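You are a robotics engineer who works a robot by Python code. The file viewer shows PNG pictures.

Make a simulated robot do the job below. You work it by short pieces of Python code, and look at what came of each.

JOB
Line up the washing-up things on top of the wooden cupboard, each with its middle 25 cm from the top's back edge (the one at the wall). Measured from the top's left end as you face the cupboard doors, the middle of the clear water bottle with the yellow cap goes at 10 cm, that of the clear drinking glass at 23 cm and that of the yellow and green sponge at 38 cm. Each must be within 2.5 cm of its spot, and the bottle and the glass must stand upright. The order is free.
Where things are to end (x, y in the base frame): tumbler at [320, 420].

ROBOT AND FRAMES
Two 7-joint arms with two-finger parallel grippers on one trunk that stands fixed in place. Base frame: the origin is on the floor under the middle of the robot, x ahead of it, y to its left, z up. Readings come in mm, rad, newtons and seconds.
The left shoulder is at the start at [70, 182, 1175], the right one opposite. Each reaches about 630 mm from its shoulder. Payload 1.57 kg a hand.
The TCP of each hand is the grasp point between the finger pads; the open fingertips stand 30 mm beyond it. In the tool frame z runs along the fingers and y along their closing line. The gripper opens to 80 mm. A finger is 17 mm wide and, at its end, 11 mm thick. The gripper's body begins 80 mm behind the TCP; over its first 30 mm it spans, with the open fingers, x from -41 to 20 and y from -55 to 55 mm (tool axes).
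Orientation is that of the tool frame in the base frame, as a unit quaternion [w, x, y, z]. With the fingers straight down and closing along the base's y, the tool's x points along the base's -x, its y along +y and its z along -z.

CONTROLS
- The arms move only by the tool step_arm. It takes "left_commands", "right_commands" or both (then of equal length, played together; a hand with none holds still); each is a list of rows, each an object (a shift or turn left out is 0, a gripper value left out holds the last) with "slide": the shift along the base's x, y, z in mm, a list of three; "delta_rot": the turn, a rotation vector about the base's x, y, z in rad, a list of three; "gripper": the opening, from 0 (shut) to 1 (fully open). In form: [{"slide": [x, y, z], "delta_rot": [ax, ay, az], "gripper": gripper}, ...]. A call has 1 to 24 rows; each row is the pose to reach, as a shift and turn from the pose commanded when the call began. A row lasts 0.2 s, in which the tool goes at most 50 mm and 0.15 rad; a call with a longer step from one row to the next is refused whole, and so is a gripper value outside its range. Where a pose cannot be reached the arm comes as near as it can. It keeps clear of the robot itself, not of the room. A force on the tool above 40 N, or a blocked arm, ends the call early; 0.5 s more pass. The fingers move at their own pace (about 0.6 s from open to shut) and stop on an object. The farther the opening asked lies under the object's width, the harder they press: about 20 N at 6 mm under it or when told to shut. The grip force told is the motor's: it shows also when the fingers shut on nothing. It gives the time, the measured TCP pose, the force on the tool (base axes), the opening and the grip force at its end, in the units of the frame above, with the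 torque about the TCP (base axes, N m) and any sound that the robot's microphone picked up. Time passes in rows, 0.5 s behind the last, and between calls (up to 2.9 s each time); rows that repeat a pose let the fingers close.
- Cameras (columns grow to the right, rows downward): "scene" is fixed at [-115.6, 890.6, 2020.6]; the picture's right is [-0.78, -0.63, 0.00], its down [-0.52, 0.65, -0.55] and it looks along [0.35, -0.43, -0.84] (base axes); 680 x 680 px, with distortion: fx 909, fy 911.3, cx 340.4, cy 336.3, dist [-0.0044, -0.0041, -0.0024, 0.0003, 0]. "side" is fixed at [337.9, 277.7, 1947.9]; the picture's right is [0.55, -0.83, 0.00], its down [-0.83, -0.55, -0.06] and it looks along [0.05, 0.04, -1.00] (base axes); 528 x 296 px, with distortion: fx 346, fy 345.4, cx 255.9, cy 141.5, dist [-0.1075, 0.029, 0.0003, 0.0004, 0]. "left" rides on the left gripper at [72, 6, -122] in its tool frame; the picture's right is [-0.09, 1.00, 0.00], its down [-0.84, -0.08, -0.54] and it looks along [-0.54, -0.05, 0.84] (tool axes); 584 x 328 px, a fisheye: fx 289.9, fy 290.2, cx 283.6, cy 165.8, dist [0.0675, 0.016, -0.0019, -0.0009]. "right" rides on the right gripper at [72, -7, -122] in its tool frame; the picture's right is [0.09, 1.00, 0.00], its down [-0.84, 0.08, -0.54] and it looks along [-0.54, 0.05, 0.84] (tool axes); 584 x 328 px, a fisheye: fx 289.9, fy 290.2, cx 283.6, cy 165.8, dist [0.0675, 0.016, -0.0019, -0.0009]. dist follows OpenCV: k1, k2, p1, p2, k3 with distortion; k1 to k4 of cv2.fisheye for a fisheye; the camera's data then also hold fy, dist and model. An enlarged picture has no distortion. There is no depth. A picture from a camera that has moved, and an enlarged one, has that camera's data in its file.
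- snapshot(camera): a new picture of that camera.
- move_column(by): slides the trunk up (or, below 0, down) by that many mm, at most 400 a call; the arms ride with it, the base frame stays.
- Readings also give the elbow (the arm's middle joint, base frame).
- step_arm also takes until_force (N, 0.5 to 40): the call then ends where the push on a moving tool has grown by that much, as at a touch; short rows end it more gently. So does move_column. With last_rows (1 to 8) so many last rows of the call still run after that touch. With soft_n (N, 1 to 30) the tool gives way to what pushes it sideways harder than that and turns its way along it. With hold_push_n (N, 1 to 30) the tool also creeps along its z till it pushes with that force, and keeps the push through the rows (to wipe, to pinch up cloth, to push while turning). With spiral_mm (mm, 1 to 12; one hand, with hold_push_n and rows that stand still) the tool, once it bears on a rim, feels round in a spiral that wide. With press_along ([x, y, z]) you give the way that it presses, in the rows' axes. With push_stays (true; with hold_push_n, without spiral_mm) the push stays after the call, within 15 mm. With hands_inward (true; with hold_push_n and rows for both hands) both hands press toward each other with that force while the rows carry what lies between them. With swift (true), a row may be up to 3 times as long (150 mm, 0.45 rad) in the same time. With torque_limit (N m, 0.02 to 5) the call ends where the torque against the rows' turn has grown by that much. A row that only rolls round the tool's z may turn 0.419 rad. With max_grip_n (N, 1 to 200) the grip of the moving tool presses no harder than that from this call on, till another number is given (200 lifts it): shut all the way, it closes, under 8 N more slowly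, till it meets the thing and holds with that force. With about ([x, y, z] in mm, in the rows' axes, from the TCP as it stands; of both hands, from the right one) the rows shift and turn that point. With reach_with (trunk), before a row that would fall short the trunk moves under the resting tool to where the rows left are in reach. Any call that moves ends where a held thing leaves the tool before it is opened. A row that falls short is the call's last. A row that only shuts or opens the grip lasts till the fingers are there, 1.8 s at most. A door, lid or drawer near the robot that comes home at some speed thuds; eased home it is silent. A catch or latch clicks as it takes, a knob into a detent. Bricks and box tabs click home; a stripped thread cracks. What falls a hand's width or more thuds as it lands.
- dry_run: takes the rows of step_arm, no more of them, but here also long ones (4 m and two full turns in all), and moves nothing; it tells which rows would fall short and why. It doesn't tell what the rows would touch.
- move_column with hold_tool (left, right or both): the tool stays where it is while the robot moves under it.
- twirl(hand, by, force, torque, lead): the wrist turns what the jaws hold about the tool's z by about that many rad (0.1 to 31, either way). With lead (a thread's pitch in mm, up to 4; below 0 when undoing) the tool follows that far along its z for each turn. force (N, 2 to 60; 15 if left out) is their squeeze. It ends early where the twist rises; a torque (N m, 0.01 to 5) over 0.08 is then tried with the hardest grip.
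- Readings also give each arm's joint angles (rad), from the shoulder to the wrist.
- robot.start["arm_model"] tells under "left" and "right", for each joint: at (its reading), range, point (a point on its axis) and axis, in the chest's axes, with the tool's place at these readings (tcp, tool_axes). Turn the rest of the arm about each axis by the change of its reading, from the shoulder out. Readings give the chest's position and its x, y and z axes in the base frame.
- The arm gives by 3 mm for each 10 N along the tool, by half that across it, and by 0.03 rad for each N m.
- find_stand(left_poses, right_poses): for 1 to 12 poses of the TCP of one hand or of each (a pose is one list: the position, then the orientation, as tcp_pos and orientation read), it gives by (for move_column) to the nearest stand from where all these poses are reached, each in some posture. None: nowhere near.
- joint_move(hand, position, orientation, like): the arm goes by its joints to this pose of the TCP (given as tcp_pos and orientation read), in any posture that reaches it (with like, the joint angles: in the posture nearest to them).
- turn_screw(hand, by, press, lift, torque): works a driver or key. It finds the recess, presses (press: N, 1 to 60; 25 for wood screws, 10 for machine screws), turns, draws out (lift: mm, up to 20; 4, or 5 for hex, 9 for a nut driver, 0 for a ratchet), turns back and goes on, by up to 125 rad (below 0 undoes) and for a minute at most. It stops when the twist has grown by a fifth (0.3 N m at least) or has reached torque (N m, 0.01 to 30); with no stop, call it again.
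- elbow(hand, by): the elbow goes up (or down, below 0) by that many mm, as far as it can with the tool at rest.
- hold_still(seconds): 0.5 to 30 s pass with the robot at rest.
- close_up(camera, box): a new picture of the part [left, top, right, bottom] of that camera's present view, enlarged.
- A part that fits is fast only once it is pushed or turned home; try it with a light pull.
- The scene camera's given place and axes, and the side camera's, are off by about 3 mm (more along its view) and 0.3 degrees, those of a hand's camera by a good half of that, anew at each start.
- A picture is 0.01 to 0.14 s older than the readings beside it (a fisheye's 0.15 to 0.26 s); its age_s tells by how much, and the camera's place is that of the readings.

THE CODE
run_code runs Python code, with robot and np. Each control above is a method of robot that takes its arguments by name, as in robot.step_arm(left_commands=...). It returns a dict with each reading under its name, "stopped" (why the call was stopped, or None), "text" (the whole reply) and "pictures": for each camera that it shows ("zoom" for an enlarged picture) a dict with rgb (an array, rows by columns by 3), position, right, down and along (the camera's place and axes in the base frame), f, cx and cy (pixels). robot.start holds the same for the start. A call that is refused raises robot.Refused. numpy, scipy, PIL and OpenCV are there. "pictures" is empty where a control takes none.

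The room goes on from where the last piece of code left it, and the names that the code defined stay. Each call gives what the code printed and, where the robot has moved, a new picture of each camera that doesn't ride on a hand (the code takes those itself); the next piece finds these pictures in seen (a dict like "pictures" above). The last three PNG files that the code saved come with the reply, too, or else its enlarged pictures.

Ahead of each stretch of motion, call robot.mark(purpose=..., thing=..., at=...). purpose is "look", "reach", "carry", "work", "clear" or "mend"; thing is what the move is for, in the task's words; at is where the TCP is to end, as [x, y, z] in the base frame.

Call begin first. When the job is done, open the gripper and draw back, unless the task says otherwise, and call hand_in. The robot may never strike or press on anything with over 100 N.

Request:
begin()

```text
The code runs in /workdir/runs/start0.
time: 0.0
left_tcp_pos: [75.4, 391.5, 1067.8]
left_orientation: [-0.001, 0.0, 1.0, -0.001]
left_wrist_force: [1.0, 0.5, -0.2]
left_ft_torque: [-0.01, 0.03, -0.02]
left_opening: 80.1
left_gripper_force: 0.0
left_joint angles: [2.023, 0.363, 1.094, 2.197, 1.058, 1.553, 0.483]
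left_elbow: [243.4, 273.5, 1268.9]
right_tcp_pos: [329.2, 6.5, 1127.5]
right_orientation: [-0.001, 0.0, 1.0, 0.0]
right_wrist_force: [0.3, 0.5, 0.2]
right_ft_torque: [0.01, 0.0, -0.01]
right_opening: 80.2
right_gripper_force: 0.1
right_joint angles: [1.951, 0.07, -1.3, 1.344, -1.248, 1.925, -1.758]
right_elbow: [271.3, -177.1, 1261.5]
trunk travel left (down, up): [-812.0, 128.0]
chest position: [2.7, 2.2, 1175.4]
chest axes: [[1.0, 0.0004, -0.0019], [-0.0004, 1.0, -0.0017], [0.0019, 0.0017, 1.0]]
at 0 s; pictures: scene, side
```

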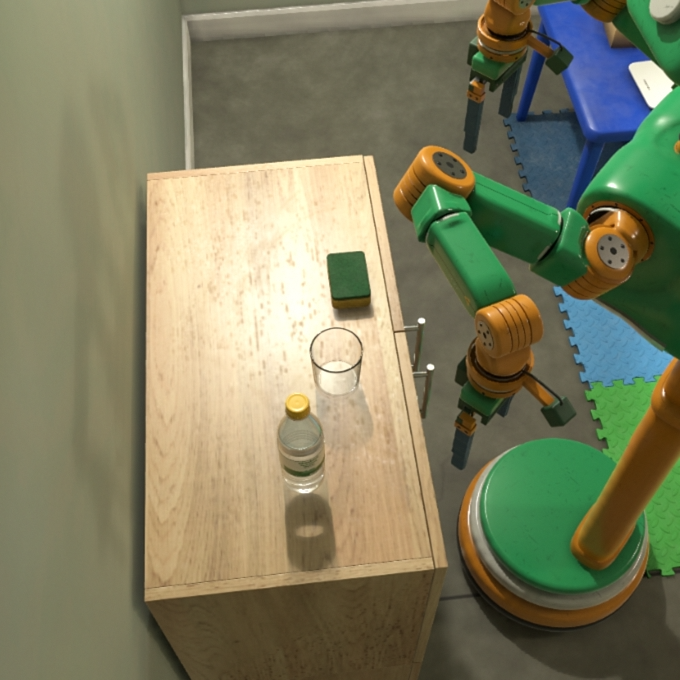

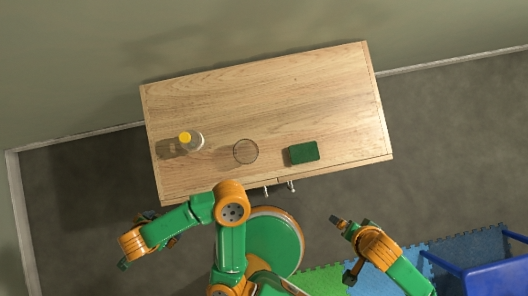

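```python
import json
s=robot.start
print(s.keys())
for k,v in s['pictures'].items():
    print(k,{a:(b if a!='rgb' else b.shape) for a,b in v.items()})
print(s['arm_model'])
from PIL import Image
Image.fromarray(s['pictures']['scene']['rgb']).resize((1360,1360),Image.LANCZOS).save('a.png')
Image.fromarray(s['pictures']['side']['rgb']).resize((528*3,296*3),Image.LANCZOS).save('b.png')
```

```text
dict_keys(['stopped', 'text', 'time', 'left_tcp_pos', 'left_orientation', 'left_wrist_force', 'left_ft_torque', 'left_opening', 'left_gripper_force', 'left_joint angles', 'left_elbow', 'right_tcp_pos', 'right_orientation', 'right_wrist_force', 'right_ft_torque', 'right_opening', 'right_gripper_force', 'right_joint angles', 'right_elbow', 'trunk travel left (down, up)', 'chest position', 'chest axes', 'pictures', 'arm_model'])
scene {'position': array([-115.6,  890.6, 2020.6]), 'right': array([-0.7781, -0.6282,  0.    ]), 'down': array([-0.5246,  0.6497, -0.5502]), 'along': array([ 0.3456, -0.4281, -0.8351]), 'f': 909.0, 'cx': 340.4, 'cy': 336.3, 'fy': 911.3, 'dist': array([-0.0044, -0.0041, -0.0024,  0.0003,  0.    ]), 'model': 'radial', 'age_s': 0.043, 'rgb': (680, 680, 3)}
right {'position': array([ 255.2,    1.5, 1248.4]), 'right': array([-9.190e-02,  9.958e-01,  4.000e-04]), 'down': array([0.8371, 0.077 , 0.5416]), 'along': array([ 0.5394,  0.0501, -0.8406]), 'f': 289.9, 'cx': 283.6, 'cy': 165.8, 'fy': 290.2, 'dist': array([ 0.0675,  0.016 , -0.0019, -0.0009]), 'model': 'fisheye', 'age_s': 0.194, 'rgb': (328, 584, 3)}
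left {'position': array([   3.3,  398.4, 1190.5]), 'right': array([ 9.300e-02,  9.957e-01, -5.000e-04]), 'down': array([ 0.8372, -0.0779,  0.5413]), 'along': array([ 0.539 , -0.0508, -0.8408]), 'f': 289.9, 'cx': 283.6, 'cy': 165.8, 'fy': 290.2, 'dist': array([ 0.0675,  0.016 , -0.0019, -0.0009]), 'model': 'fisheye', 'age_s': 0.206, 'rgb': (328, 584, 3)}
side {'position': array([ 337.9,  277.7, 1947.9]), 'right': array([ 0.552 , -0.8338,  0.    ]), 'down': array([-0.8321, -0.5509, -0.0648]), 'along': array([ 0.054 ,  0.0358, -0.9979]), 'f': 346.0, 'cx': 255.9, 'cy': 141.5, 'fy': 345.4, 'dist': array([-0.1075,  0.029 ,  0.0003,  0.0004,  0.    ]), 'model': 'radial', 'age_s': 0.043, 'rgb': (296, 528, 3)}
{'left': {'at': [2.02284, 0.36338, 1.09502, 2.19667, 1.05802, 1.55422, 0.48398], 'range': [[-1.15192, 2.96706], [-0.40143, 2.56563], [-2.56563, 2.56563], [0.03491, 2.51327], [-2.86234, 2.86234], [-2.00713, 2.00713], [-3.00197, 3.00197]], 'point': [[67.8, 127.8, 0.1], [67.8, 180.1, 0.2], [122.8, 203.3, 27.1], [240.4, 276.1, 96.0], [192.1, 323.5, 105.9], [70.8, 387.3, 103.4], [71.0, 387.4, 48.4]], 'axis': [[0.0, -1.0, -0.0017], [-0.4386, -0.0015, 0.8987], [-0.84, -0.3548, -0.4105], [-0.2436, -0.4295, 0.8696], [0.885, -0.4652, 0.0181], [-0.4653, -0.8852, -0.0034], [-0.0029, -0.0023, 1.0]], 'slides': [False, False, False, False, False, False, False], 'tcp': [71.4, 387.7, -106.6], 'tool_axes': [[-1.0, 0.0, -0.0029], [0.0, 1.0, 0.0023], [0.0029, 0.0023, -1.0]]}, 'right': {'at': [1.95093, 0.06964, -1.3001, 1.34338, -1.24704, 1.92597, -1.75667], 'range': [[-1.15192, 2.96706], [-0.40143, 2.56563], [-2.56563, 2.56563], [0.03491, 2.51327], [-2.86234, 2.86234], [-2.00713, 2.00713], [-3.00197, 3.00197]], 'point': [[67.8, -131.8, -0.3], [67.8, -184.0, -0.4], [128.4, -188.6, 24.0], [269.1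, -177.8, 87.0], [300.6, -124.8, 116.4], [324.2, 1.3, 164.6], [324.4, 1.5, 109.6]], 'axis': [[0.0, -1.0, -0.0017], [0.3727, 0.0016, -0.9279], [0.9257, -0.0702, 0.3717], [-0.3764, -0.2683, 0.8867], [0.1723, 0.9202, 0.3515], [-0.9827, 0.1849, -0.0025], [0.0032, 0.0036, -1.0]], 'slides': [False, False, False, False, False, False, False], 'tcp': [324.9, 2.1, -45.4], 'tool_axes': [[-1.0, 0.0001, -0.0032], [0.0001, 1.0, 0.0036], [0.0032, 0.0036, -1.0]]}}
at 0 s; pictures: a.png, b.png
```

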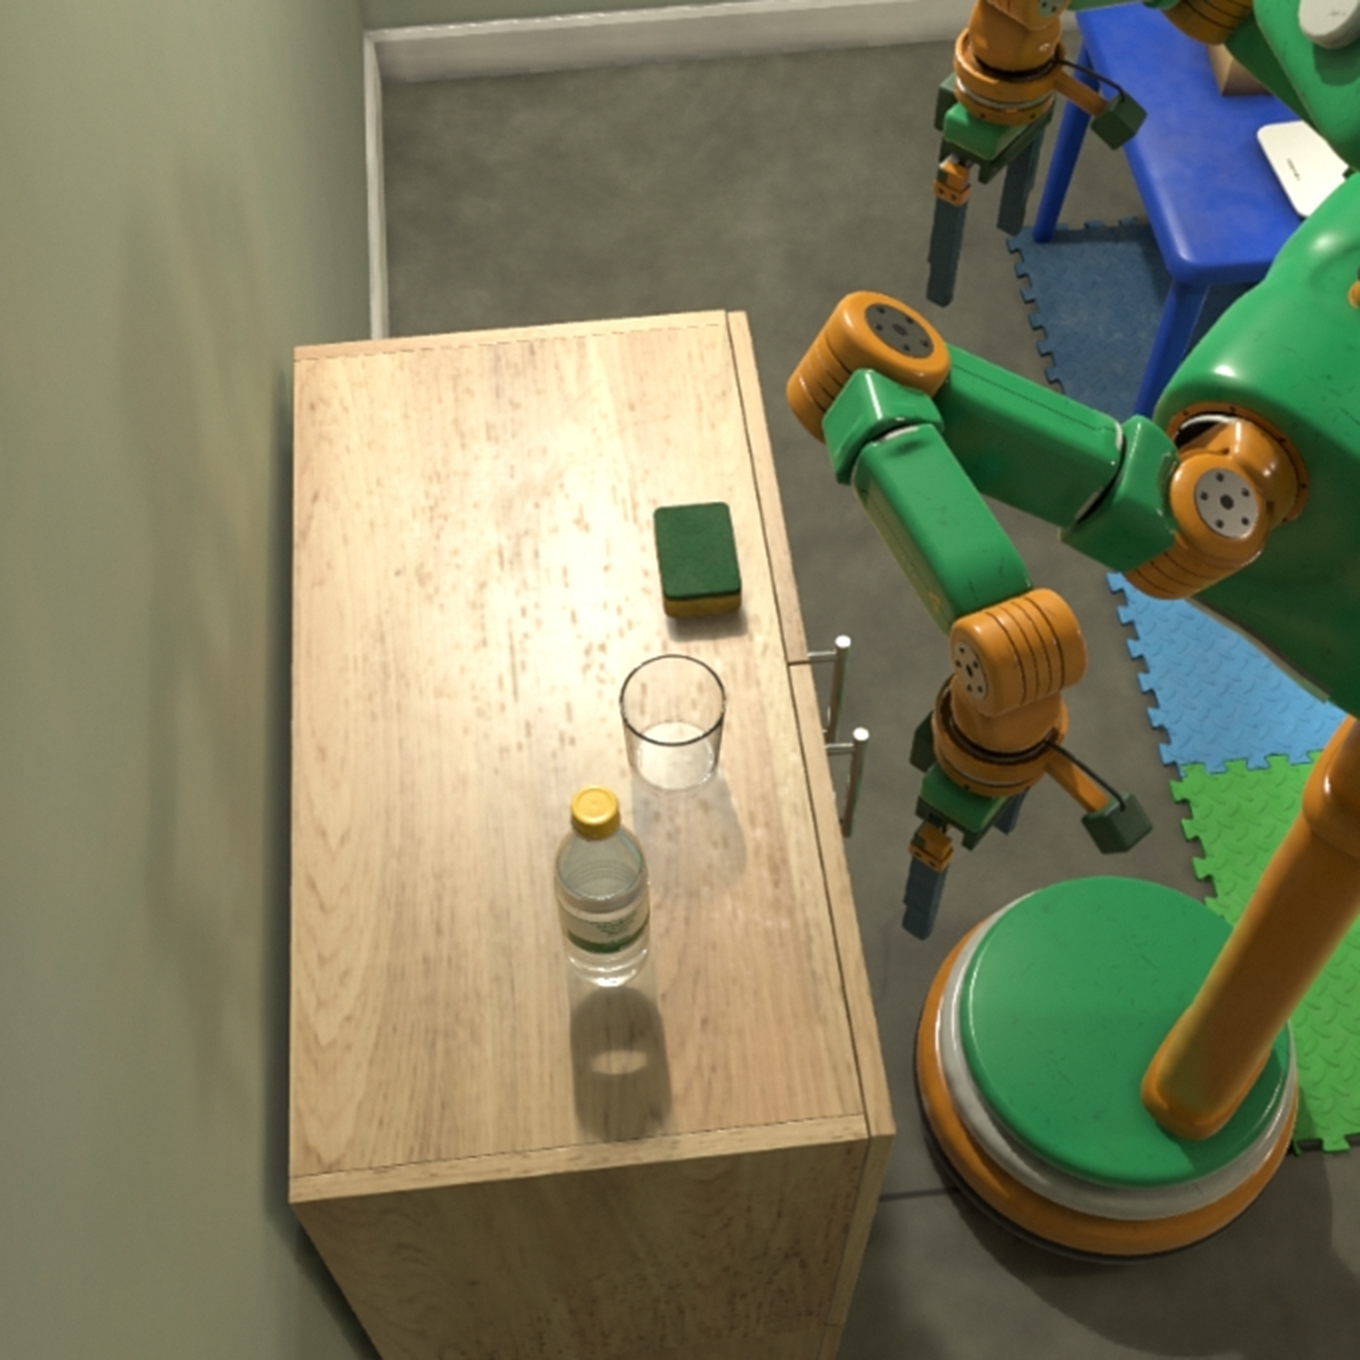

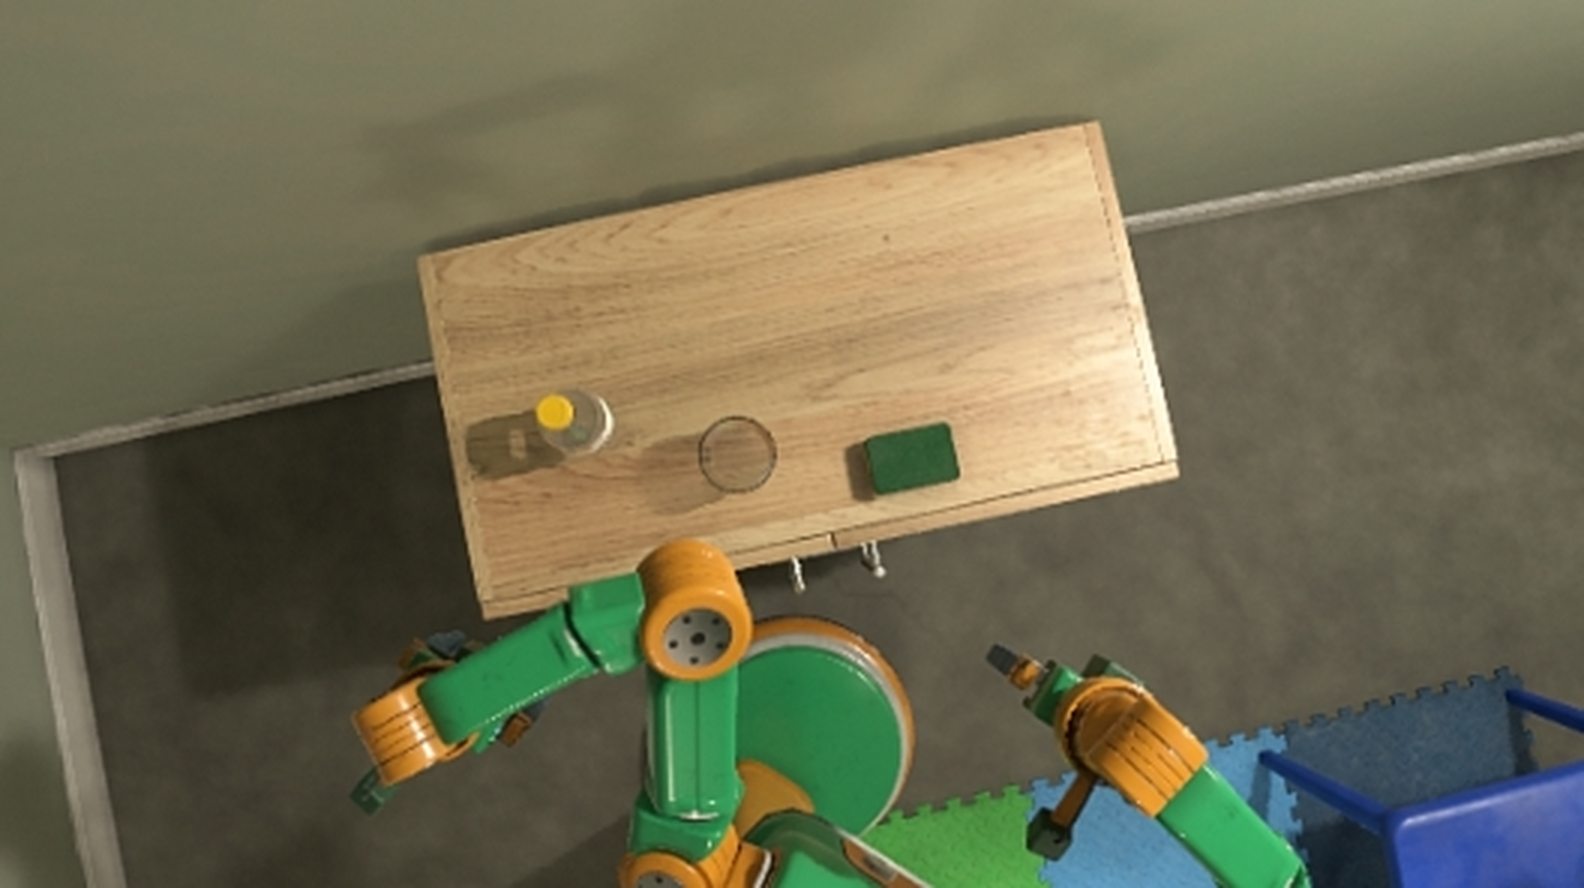

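```python
import cv2
from scipy.spatial.transform import Rotation as R
from scipy.optimize import least_squares
def K(p): return np.array([[p['f'],0,p['cx']],[0,p.get('fy',p['f']),p['cy']],[0,0,1.]])
def ray(p,u,v):
    pt=np.array([[[u,v]]],float)
    d=p.get('dist')
    if d is None: x,y=(u-p['cx'])/p['f'],(v-p['cy'])/p.get('fy',p['f'])
    elif p.get('model')=='fisheye': x,y=cv2.fisheye.undistortPoints(pt,K(p),np.array(d,float))[0,0]
    else: x,y=cv2.undistortPoints(pt,K(p),np.array(d,float))[0,0]
    r=np.array(p['right'])*x+np.array(p['down'])*y+np.array(p['along'])
    return np.array(p['position'],float),r/np.linalg.norm(r)
def proj(p,P):
    P=np.atleast_2d(np.array(P,float))-p['position']
    c=np.stack([P@p['right'],P@p['down'],P@p['along']],1)
    d=p.get('dist')
    if d is None: return np.stack([p['f']*c[:,0]/c[:,2]+p['cx'],p.get('fy',p['f'])*c[:,1]/c[:,2]+p['cy']],1)
    if p.get('model')=='fisheye': return cv2.fisheye.projectPoints(c[:,None,:],np.zeros(3),np.zeros(3),K(p),np.array(d,float))[0][:,0]
    return cv2.projectPoints(c,np.zeros(3),np.zeros(3),K(p),np.array(d,float))[0][:,0]
def tri(*rs):
    A=np.zeros((3,3));b=np.zeros(3)
    for o,d in rs:
        M=np.eye(3)-np.outer(d,d);A+=M;b+=M@o
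    X=np.linalg.solve(A,b)
    return X,[round(float(np.linalg.norm(np.cross(X-o,d))),1) for o,d in rs]
def onz(p,u,v,z):
    o,d=ray(p,u,v);return o+d*(z-o[2])/d[2]
SC=s['pictures']['scene'];SD=s['pictures']['side']
f2=lambda u,v:((u+.5)/2-.5,(v+.5)/2-.5)
f3=lambda u,v:((u+.5)/3-.5,(v+.5)/3-.5)
np.set_printoptions(precision=1,suppress=True)
for n,a,b in [('back left',(290,1201),(418,258)),('back right',(295,347),(1099,121)),('front right door',(746,312),(1179,476)),('front left door',(894,1133),(485,618)),('cap',(595,804),(553,412)),('glass rim',(672,699),(737,454)),('sponge',(697,550),(912,457))]:
    print(n,tri(ray(SC,*f2(*a)),ray(SD,*f3(*b))))
z1=robot.close_up(camera='scene',box=[255,310,385,510])['pictures']['zoom']
z2=robot.close_up(camera='side',box=[165,115,275,180])['pictures']['zoom']
print({a:(b if a!='rgb' else b.shape) for a,b in z1.items()})
Image.fromarray(z1['rgb']).save('a.png');Image.fromarray(z2['rgb']).save('b.png')
Image.fromarray(np.vstack([s['pictures']['left']['rgb'],s['pictures']['right']['rgb']])).resize((1168,1312),Image.LANCZOS).save('c.png')
```

```text
back left (array([336.8, 763. , 781.3]), [3.1, 3.1])
back right (array([918.1, 191.9, 765.2]), [3.3, 3.3])
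front right door (array([ 613.7, -108.4,  766.6]), [1.3, 1.3])
front left door (array([ 41.4, 463.9, 783.1]), [2.9, 2.9])
cap (array([ 288.2,  482.3, 1001.7]), [2.4, 2.4])
glass rim (array([351.6, 326.1, 873.5]), [2.0, 2.0])
sponge (array([455.6, 166.3, 807.5]), [2.6, 2.6])
{'position': array([-115.6,  890.6, 2020.6]), 'right': array([-0.8, -0.6,  0. ]), 'down': array([-0.5,  0.6, -0.6]), 'along': array([ 0.3, -0.4, -0.8]), 'f': 3094.5, 'cx': 409.5, 'cy': 89.2, 'age_s': 0.043, 'rgb': (680, 680, 3)}
at 0 s; pictures: a.png, b.png, c.png
```

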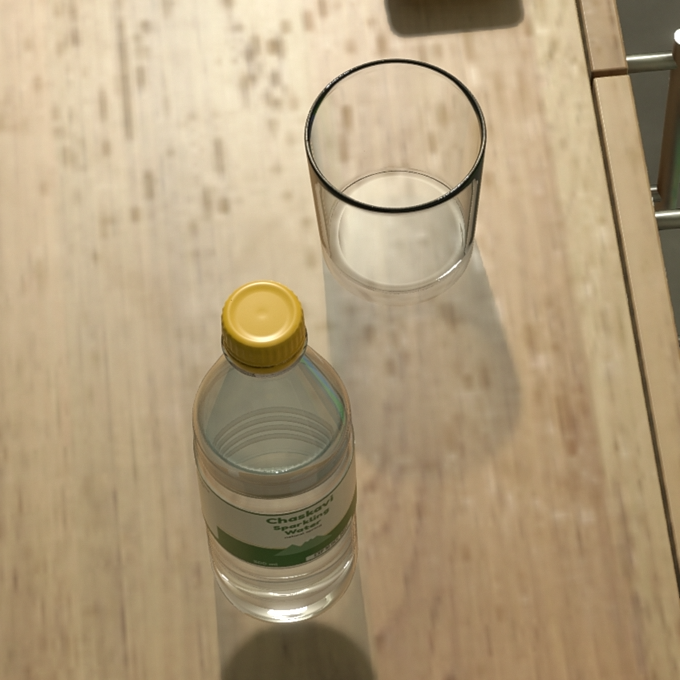

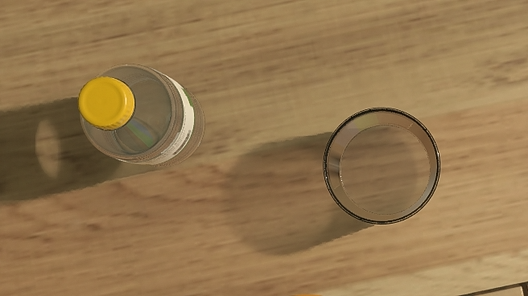

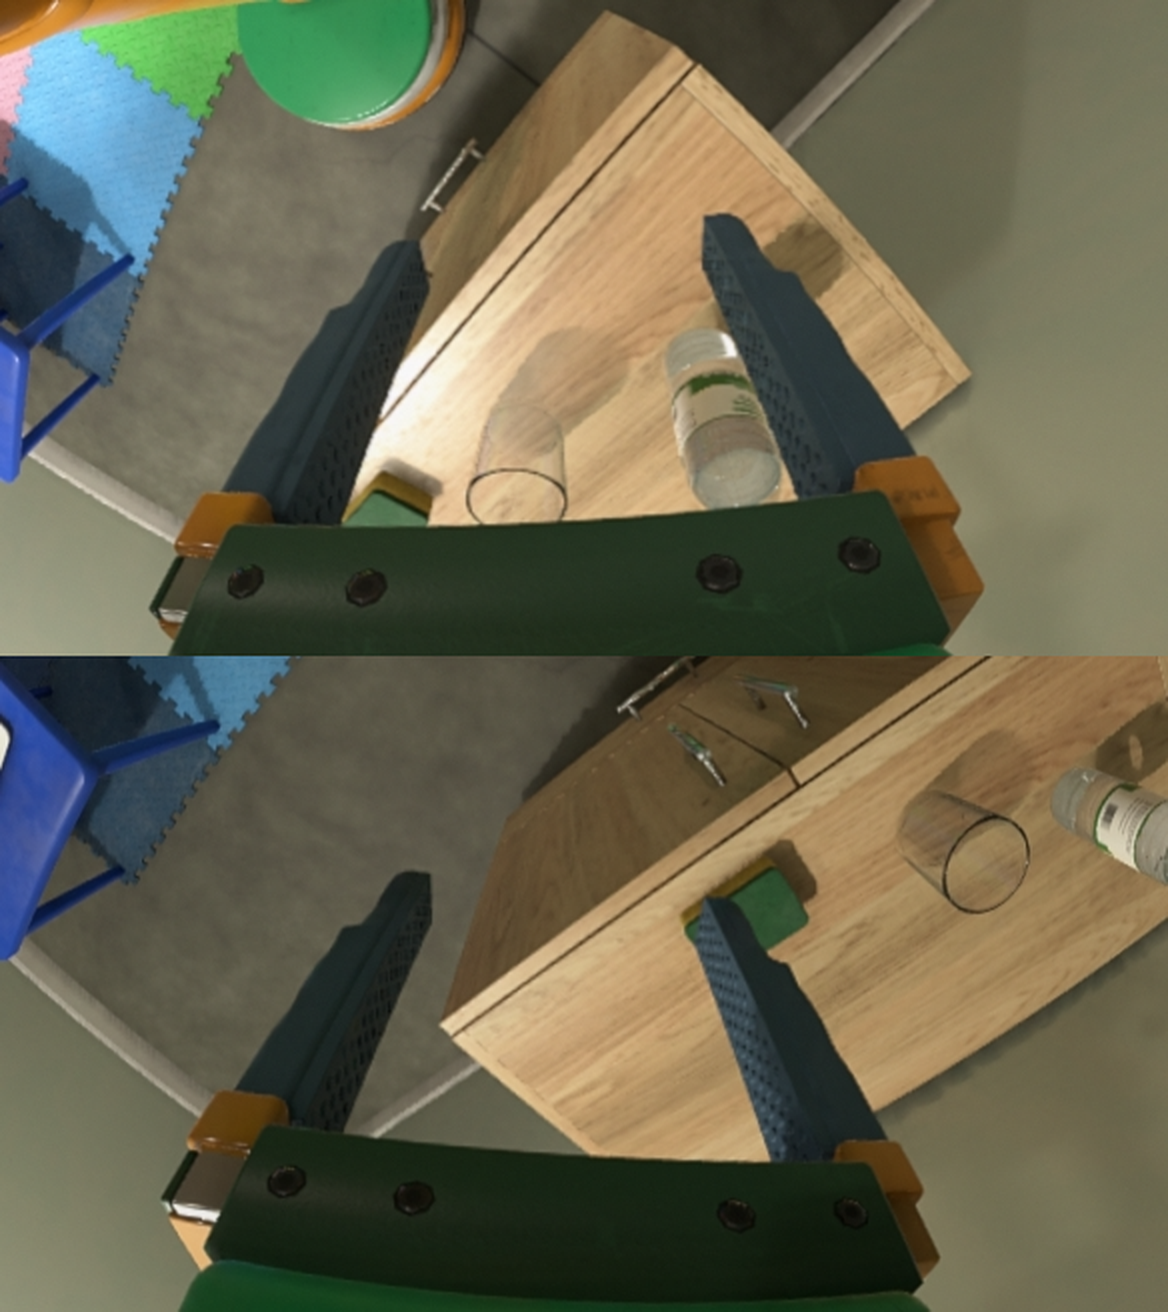

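```python
from PIL import ImageDraw
LC=s['pictures']['left'];RC=s['pictures']['right']
cams={'scene':SC,'side':SD,'left':LC,'right':RC}
feats={'BL':(336.8,763,781),'BR':(918,192,765),'FR':(613.7,-108.4,766.6),'FL':(41.4,463.9,783),'MID':(335,185,775)}
Z={}
def zoomat(cam,P,half):
    p=cams[cam];u,v=proj(p,P)[0]
    h,w=p['rgb'].shape[:2]
    hw=half*w/h
    l=int(np.clip(u-hw,0,w-2*hw));t=int(np.clip(v-half,0,h-2*half))
    return robot.close_up(camera=cam,box=[l,t,int(l+2*hw),int(t+2*half)])['pictures']['zoom']
def tile(p,P,n=80,sc=4,label=''):
    u,v=proj(p,P)[0];l,t=int(u)-n//2,int(v)-n//2
    im=Image.fromarray(p['rgb']).crop((l,t,l+n,t+n)).resize((n*sc,n*sc),Image.BICUBIC)
    ImageDraw.Draw(im).text((3,3),label,fill=(255,0,0))
    return im,(l,t)
use={'scene':['BL','BR','FR','FL','MID'],'side':['BL','BR','FR','FL','MID'],'left':['BL','FL'],'right':['FR','MID']}
sheet=Image.new('RGB',(1500,1200));TL={}
for i,(c,fs) in enumerate(use.items()):
    for j,f in enumerate(fs):
        Z[c,f]=zoomat(c,feats[f],{'scene':120,'side':30,'left':50,'right':50}[c])
        im,lt=tile(Z[c,f],feats[f],100,3,c+f);sheet.paste(im,(j*300,i*300));TL[c,f]=(lt,(j*300,i*300))
sheet.save('a.png')
```

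```text
at 0 s; pictures: a.png
```

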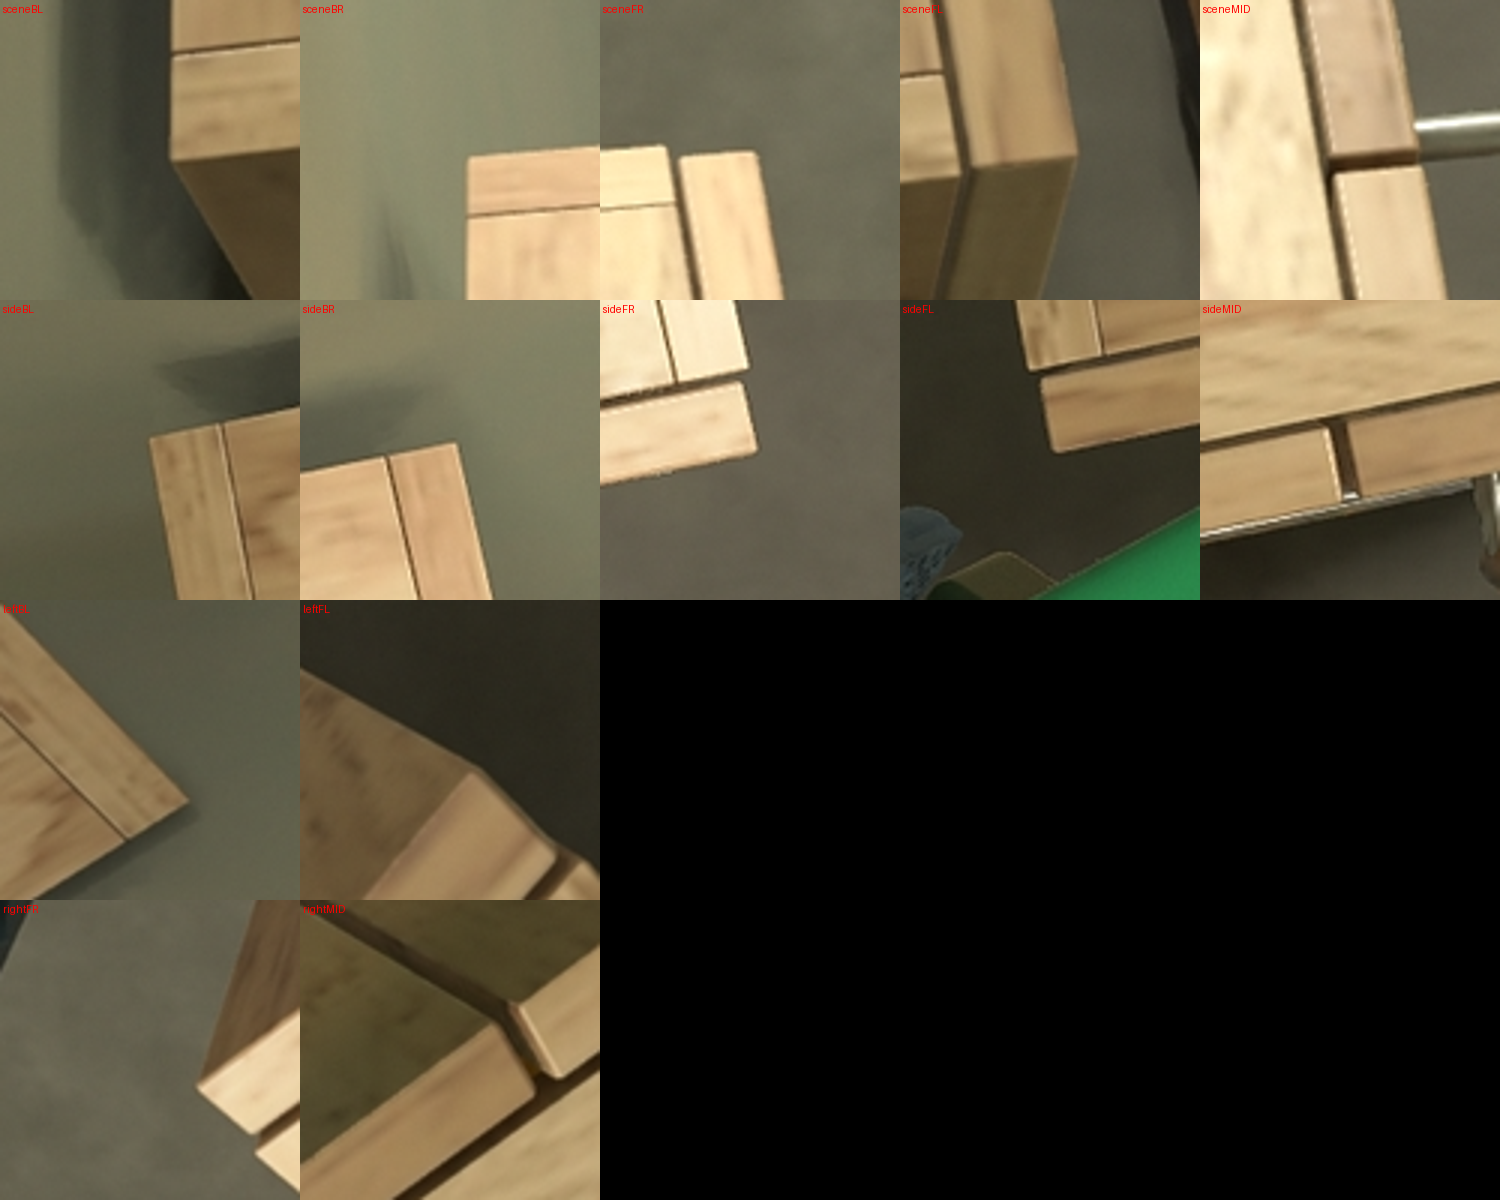

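```python
obs=[] # cam, name, ray dir
def addobs(c,f,name,X,Y):
    (l,t),(ox,oy)=TL[c,f]
    u=l+(X-ox+.5)/3-.5;v=t+(Y-oy+.5)/3-.5
    obs.append((c,name,ray(Z[c,f],u,v)[1]))
for a in [('scene','BL','BL',171,161),('scene','BR','BR',468,156),('scene','FR','FR',757,150),('scene','FR','CR',667,145),('scene','FL','FL',1078,155),('scene','FL','CL',961,175),('scene','MID','MID',1420,157),
 ('side','BL','BL',149,438),('side','BR','BR',457,442),('side','FR','FR',759,452),('side','FR','CR',750,368),('side','FL','FL',1054,454),('side','FL','CL',1030,372),('side','MID','MID',1352,498),
 ('left','BL','BL',190,801),('left','FL','FL',472,771),('left','FL','CL',581,861),('right','FR','FR',196,1086),('right','FR','CR',254,1153),('right','MID','MID',506,1012)]: addobs(*a)
for n in ['BL','BR','FR','CR','FL','CL','MID']:
    print(n,tri(*[(cams[c]['position'],d) for c,m,d in obs if m==n]))
G0=(351.6,326,850);B0=(288,482,900);S0=(455.6,166,800)
Z['scene','S']=zoomat('scene',S0,57);Z['side','S']=zoomat('side',S0,25);Z['right','S']=zoomat('right',S0,45)
Z['right','G']=zoomat('right',G0,55);Z['left','G']=zoomat('left',G0,55);Z['left','B']=zoomat('left',(288,482,860),60);Z['right','B']=zoomat('right',(288,482,860),55)
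Z['scene','GB']=z1;Z['side','GB']=z2
def up(p,k=2): 
    im=Image.fromarray(p['rgb']);return im.resize((im.width*k,im.height*k),Image.BICUBIC)
sh=Image.new('RGB',(1264,680));sh.paste(up(Z['scene','S'],1),(0,0));sh.paste(up(Z['side','S'],1),(680,0));sh.paste(up(Z['right','S'],1),(680,320));sh.save('a.png')
sh=Image.new('RGB',(1168,656))
for k,o in [(('right','G'),(0,0)),(('left','G'),(584,0)),(('right','B'),(0,328)),(('left','B'),(584,328))]: sh.paste(up(Z[k],1),o)
sh.save('b.png')
```

```text
BL (array([336.1, 762.1, 795.6]), [7.6, 3.9, 5.0])
BR (array([918. , 191.5, 765. ]), [2.9, 2.9])
FR (array([608.6, -99.5, 782.5]), [4.0, 5.4, 4.6])
CR (array([623.7, -86.2, 785.3]), [4.3, 5.3, 4.4])
FL (array([ 41. , 463.9, 787.7]), [3.8, 1.6, 3.3])
CL (array([ 54. , 479.3, 789.9]), [4.0, 1.9, 3.5])
MID (array([323.5, 184.1, 788.9]), [3.9, 4.4, 3.3])
at 0 s; pictures: a.png, b.png
```

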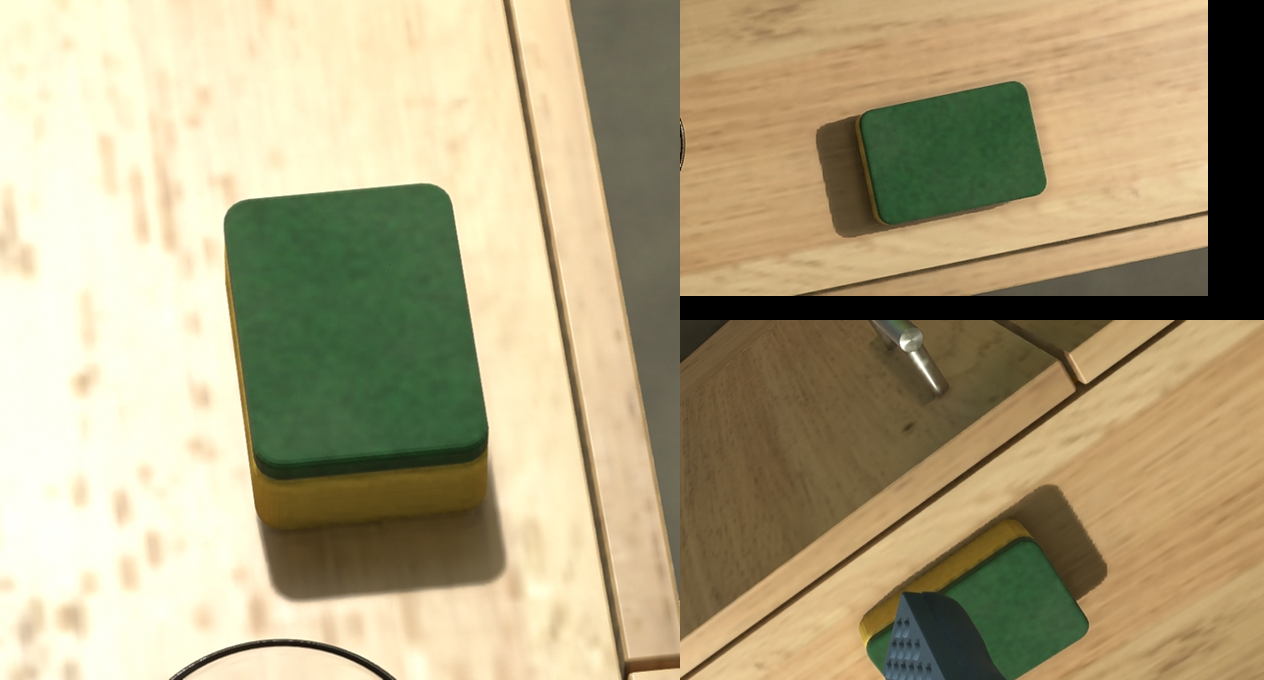

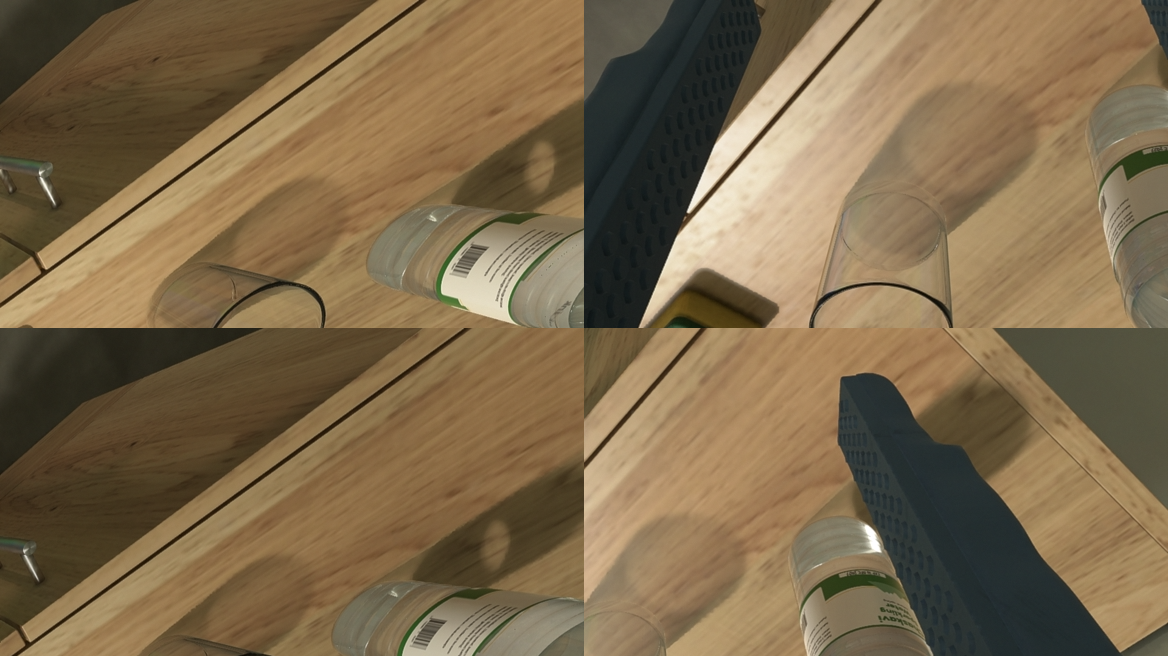

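```python
cn=list(cams)
def model(q):
    x0,y0,z,th,W,D,dd=q
    eu=np.array([np.cos(th),np.sin(th),0]);ev=np.array([np.sin(th),-np.cos(th),0]);O=np.array([x0,y0,z])
    return {'BL':O,'BR':O+W*eu,'CL':O+D*ev,'CR':O+W*eu+D*ev,'FL':O+2*eu+(D+dd)*ev-[0,0,1.5],'FR':O+(W-2)*eu+(D+dd)*ev-[0,0,1.5],'MID':O+W/2*eu+(D+dd)*ev-[0,0,1.5]},O,eu,ev
# glass rim: darkest ring points
def ringpts(p,C,r,span=6,n=72):
    g=cv2.GaussianBlur(p['rgb'].astype(np.float32).mean(2),(0,0),0.8);out=[]
    from scipy.ndimage import map_coordinates
    for a in np.linspace(0,2*np.pi,n,endpoint=False):
        rr=np.linspace(r-span,r+span,121)
        uv=proj(p,np.array(C)+np.outer(rr,[np.cos(a),np.sin(a),0]))
        if uv[:,1].max()>g.shape[0]-1: continue
        v=map_coordinates(g,[uv[:,1],uv[:,0]],order=1);i=v.argmin()
        if 3<i<117: out.append(uv[i])
    return np.array(out)
rim={}
for c,p,uv in [('scene',z1,(396,135)),('side',z2,(381.5,165.5)),('right',RC,(492.5,103.3))]:
    C=onz(p,*uv,885);pts=ringpts(p,C,36);rim[c]=[ray(p,*x)[1] for x in pts];print(c,C,len(pts))
def cam_adj(x,c):
    i=cn.index(c);q=x[7+6*i:13+6*i];return cams[c]['position']+q[:3],R.from_rotvec(q[3:])
capobs=[('scene',ray(z1,263.5,312)[1]),('side',ray(z2,103,101)[1])]
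def res(x):
    M=model(x[:7])[0];r=[]
    for c,n,d in obs:
        o,Rr=cam_adj(x,c);r+=list(np.cross(M[n]-o,Rr.apply(d))/0.7)
    g=x[31:35]
    for c,ds in rim.items():
        o,Rr=cam_adj(x,c);d=Rr.apply(np.array(ds));P=o+d*((g[2]-o[2])/d[:,2])[:,None]
        r+=list((np.linalg.norm(P[:,:2]-g[:2],axis=1)-g[3])/3)
    for c,d in capobs:
        o,Rr=cam_adj(x,c);r+=list(np.cross(x[35:38]-o,Rr.apply(d))/0.8)
    for i,c in enumerate(cn):
        k=1 if i<2 else .6
        r+=list(x[7+6*i:10+6*i]/(3*k))+list(x[10+6*i:13+6*i]/(0.005*k))
    return np.array(r)
x0=np.r_[336,762,788,-np.pi/4,800,400,20,np.zeros(24),350,326,885,36,288,482,1005]
sol=least_squares(res,x0,x_scale='jac');X=sol.x
np.set_printoptions(precision=3,suppress=True)
print(X[:7],sol.cost);print(X[7:31].reshape(4,6));print('glass',X[31:35],'cap',X[35:38])
print('sd',np.sqrt(np.diag(np.linalg.inv(sol.jac.T@sol.jac)))[[0,1,2,3,4,5,31,32,33,34,35,36,37]])
M,O,eu,ev=model(X[:7])
for u in (100,230,380): print(u,O+u*eu+250*ev)
def onz2(c,p,u,v,z):
    o,Rr=cam_adj(X,c);d=Rr.apply(ray(p,u,v)[1]);return o+d*(z-o[2])/d[2]
def ray2(c,p,u,v):
    o,Rr=cam_adj(X,c);return o,Rr.apply(ray(p,u,v)[1])
def adj(c,p):
    o,Rr=cam_adj(X,c);q=dict(p);q['position']=o
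    for k in('right','down','along'):q[k]=Rr.apply(p[k])
    return q
Sp=tri(ray2('scene',Z['scene','S'],354,321),ray2('side',Z['side','S'],953-680,152));print(Sp)
for n,P in [('g',X[31:34]),('b',X[35:38]),('s',Sp[0])]: print(n,(P-O)@eu,(P-O)@ev,P[2]-O[2])
```

```text
scene [343.9 330.7 885. ] 72
side [352.5 325.2 885. ] 71
right [348.1 326.3 885. ] 58
[336.839 761.88  796.738  -0.784 796.673 398.477  19.667] 12.243393228698912
[[ 0.357  1.211  1.341 -0.001 -0.006 -0.004]
 [-1.035 -0.443 -3.451  0.003  0.001  0.001]
 [ 0.81   0.616 -2.265 -0.002  0.002  0.003]
 [-0.566 -0.892  3.024 -0.002 -0.002 -0.   ]]
glass [350.345 328.046 886.796  38.451] cap [ 288.417  482.467 1012.328]
sd [1.77  1.855 2.36  0.002 2.193 1.19  1.52  1.451 2.132 0.235 1.519 1.504
 2.498]
100 [231.189 514.215 796.738]
230 [323.267 422.445 796.738]
380 [429.511 316.558 796.738]
(array([452.165, 170.32 , 828.232]), [0.0, 0.0])
g 315.8172250453348 297.7471068086034 90.05830112899446
b 162.9452346664961 232.08824932323643 215.58958860296354
s 499.2775526129388 337.5865333320448 31.49395387267316
at 0 s; pictures: none, as the robot has not moved
```

```python
G=X[31:33].copy();B=X[35:37].copy();ZT=X[2]
zg=robot.close_up(camera='scene',box=[280,305,394,419])['pictures']['zoom']
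zb=robot.close_up(camera='scene',box=[243,386,357,500])['pictures']['zoom']
def circ(C,z,r,n=90):
    a=np.linspace(0,2*np.pi,n);return np.c_[C[0]+r*np.cos(a),C[1]+r*np.sin(a),np.full(n,z)]
def overlay(p,curves,k=2):
    im=up(p,k);d=ImageDraw.Draw(im)
    for P in curves:
        for u,v in proj(p,P):
            u=(u+.5)*k-.5;v=(v+.5)*k-.5;d.ellipse([u-1,v-1,u+1,v+1],fill=(255,0,0))
    return im
overlay(adj('scene',zg),[circ(G,ZT+90,39.7),circ(G,ZT,35)]).save('a.png')
overlay(adj('scene',zb),[circ(B,ZT+215,15,30),circ(B,ZT+199,15.5,30),circ(B,ZT+150,32),circ(B,ZT+5,31)]).save('b.png')
pS=adj('side',Z['side','S'])
for uv in [(867,167),(1037,137),(941,93),(964,212),(900,101),(1000,83)]:
    P=onz(pS,uv[0]-680,uv[1],828);print((P-O)@eu,(P-O)@ev)
```

```text
451.24073321672125 336.1370457768862
546.3473353138525 338.7353319649041
499.6482458117967 304.39246509277444
498.33304243108745 370.99794179300716
476.58238988043513 304.1835659969921
532.6799279132163 305.51077060491673
at 0 s; pictures: a.png, b.png
```

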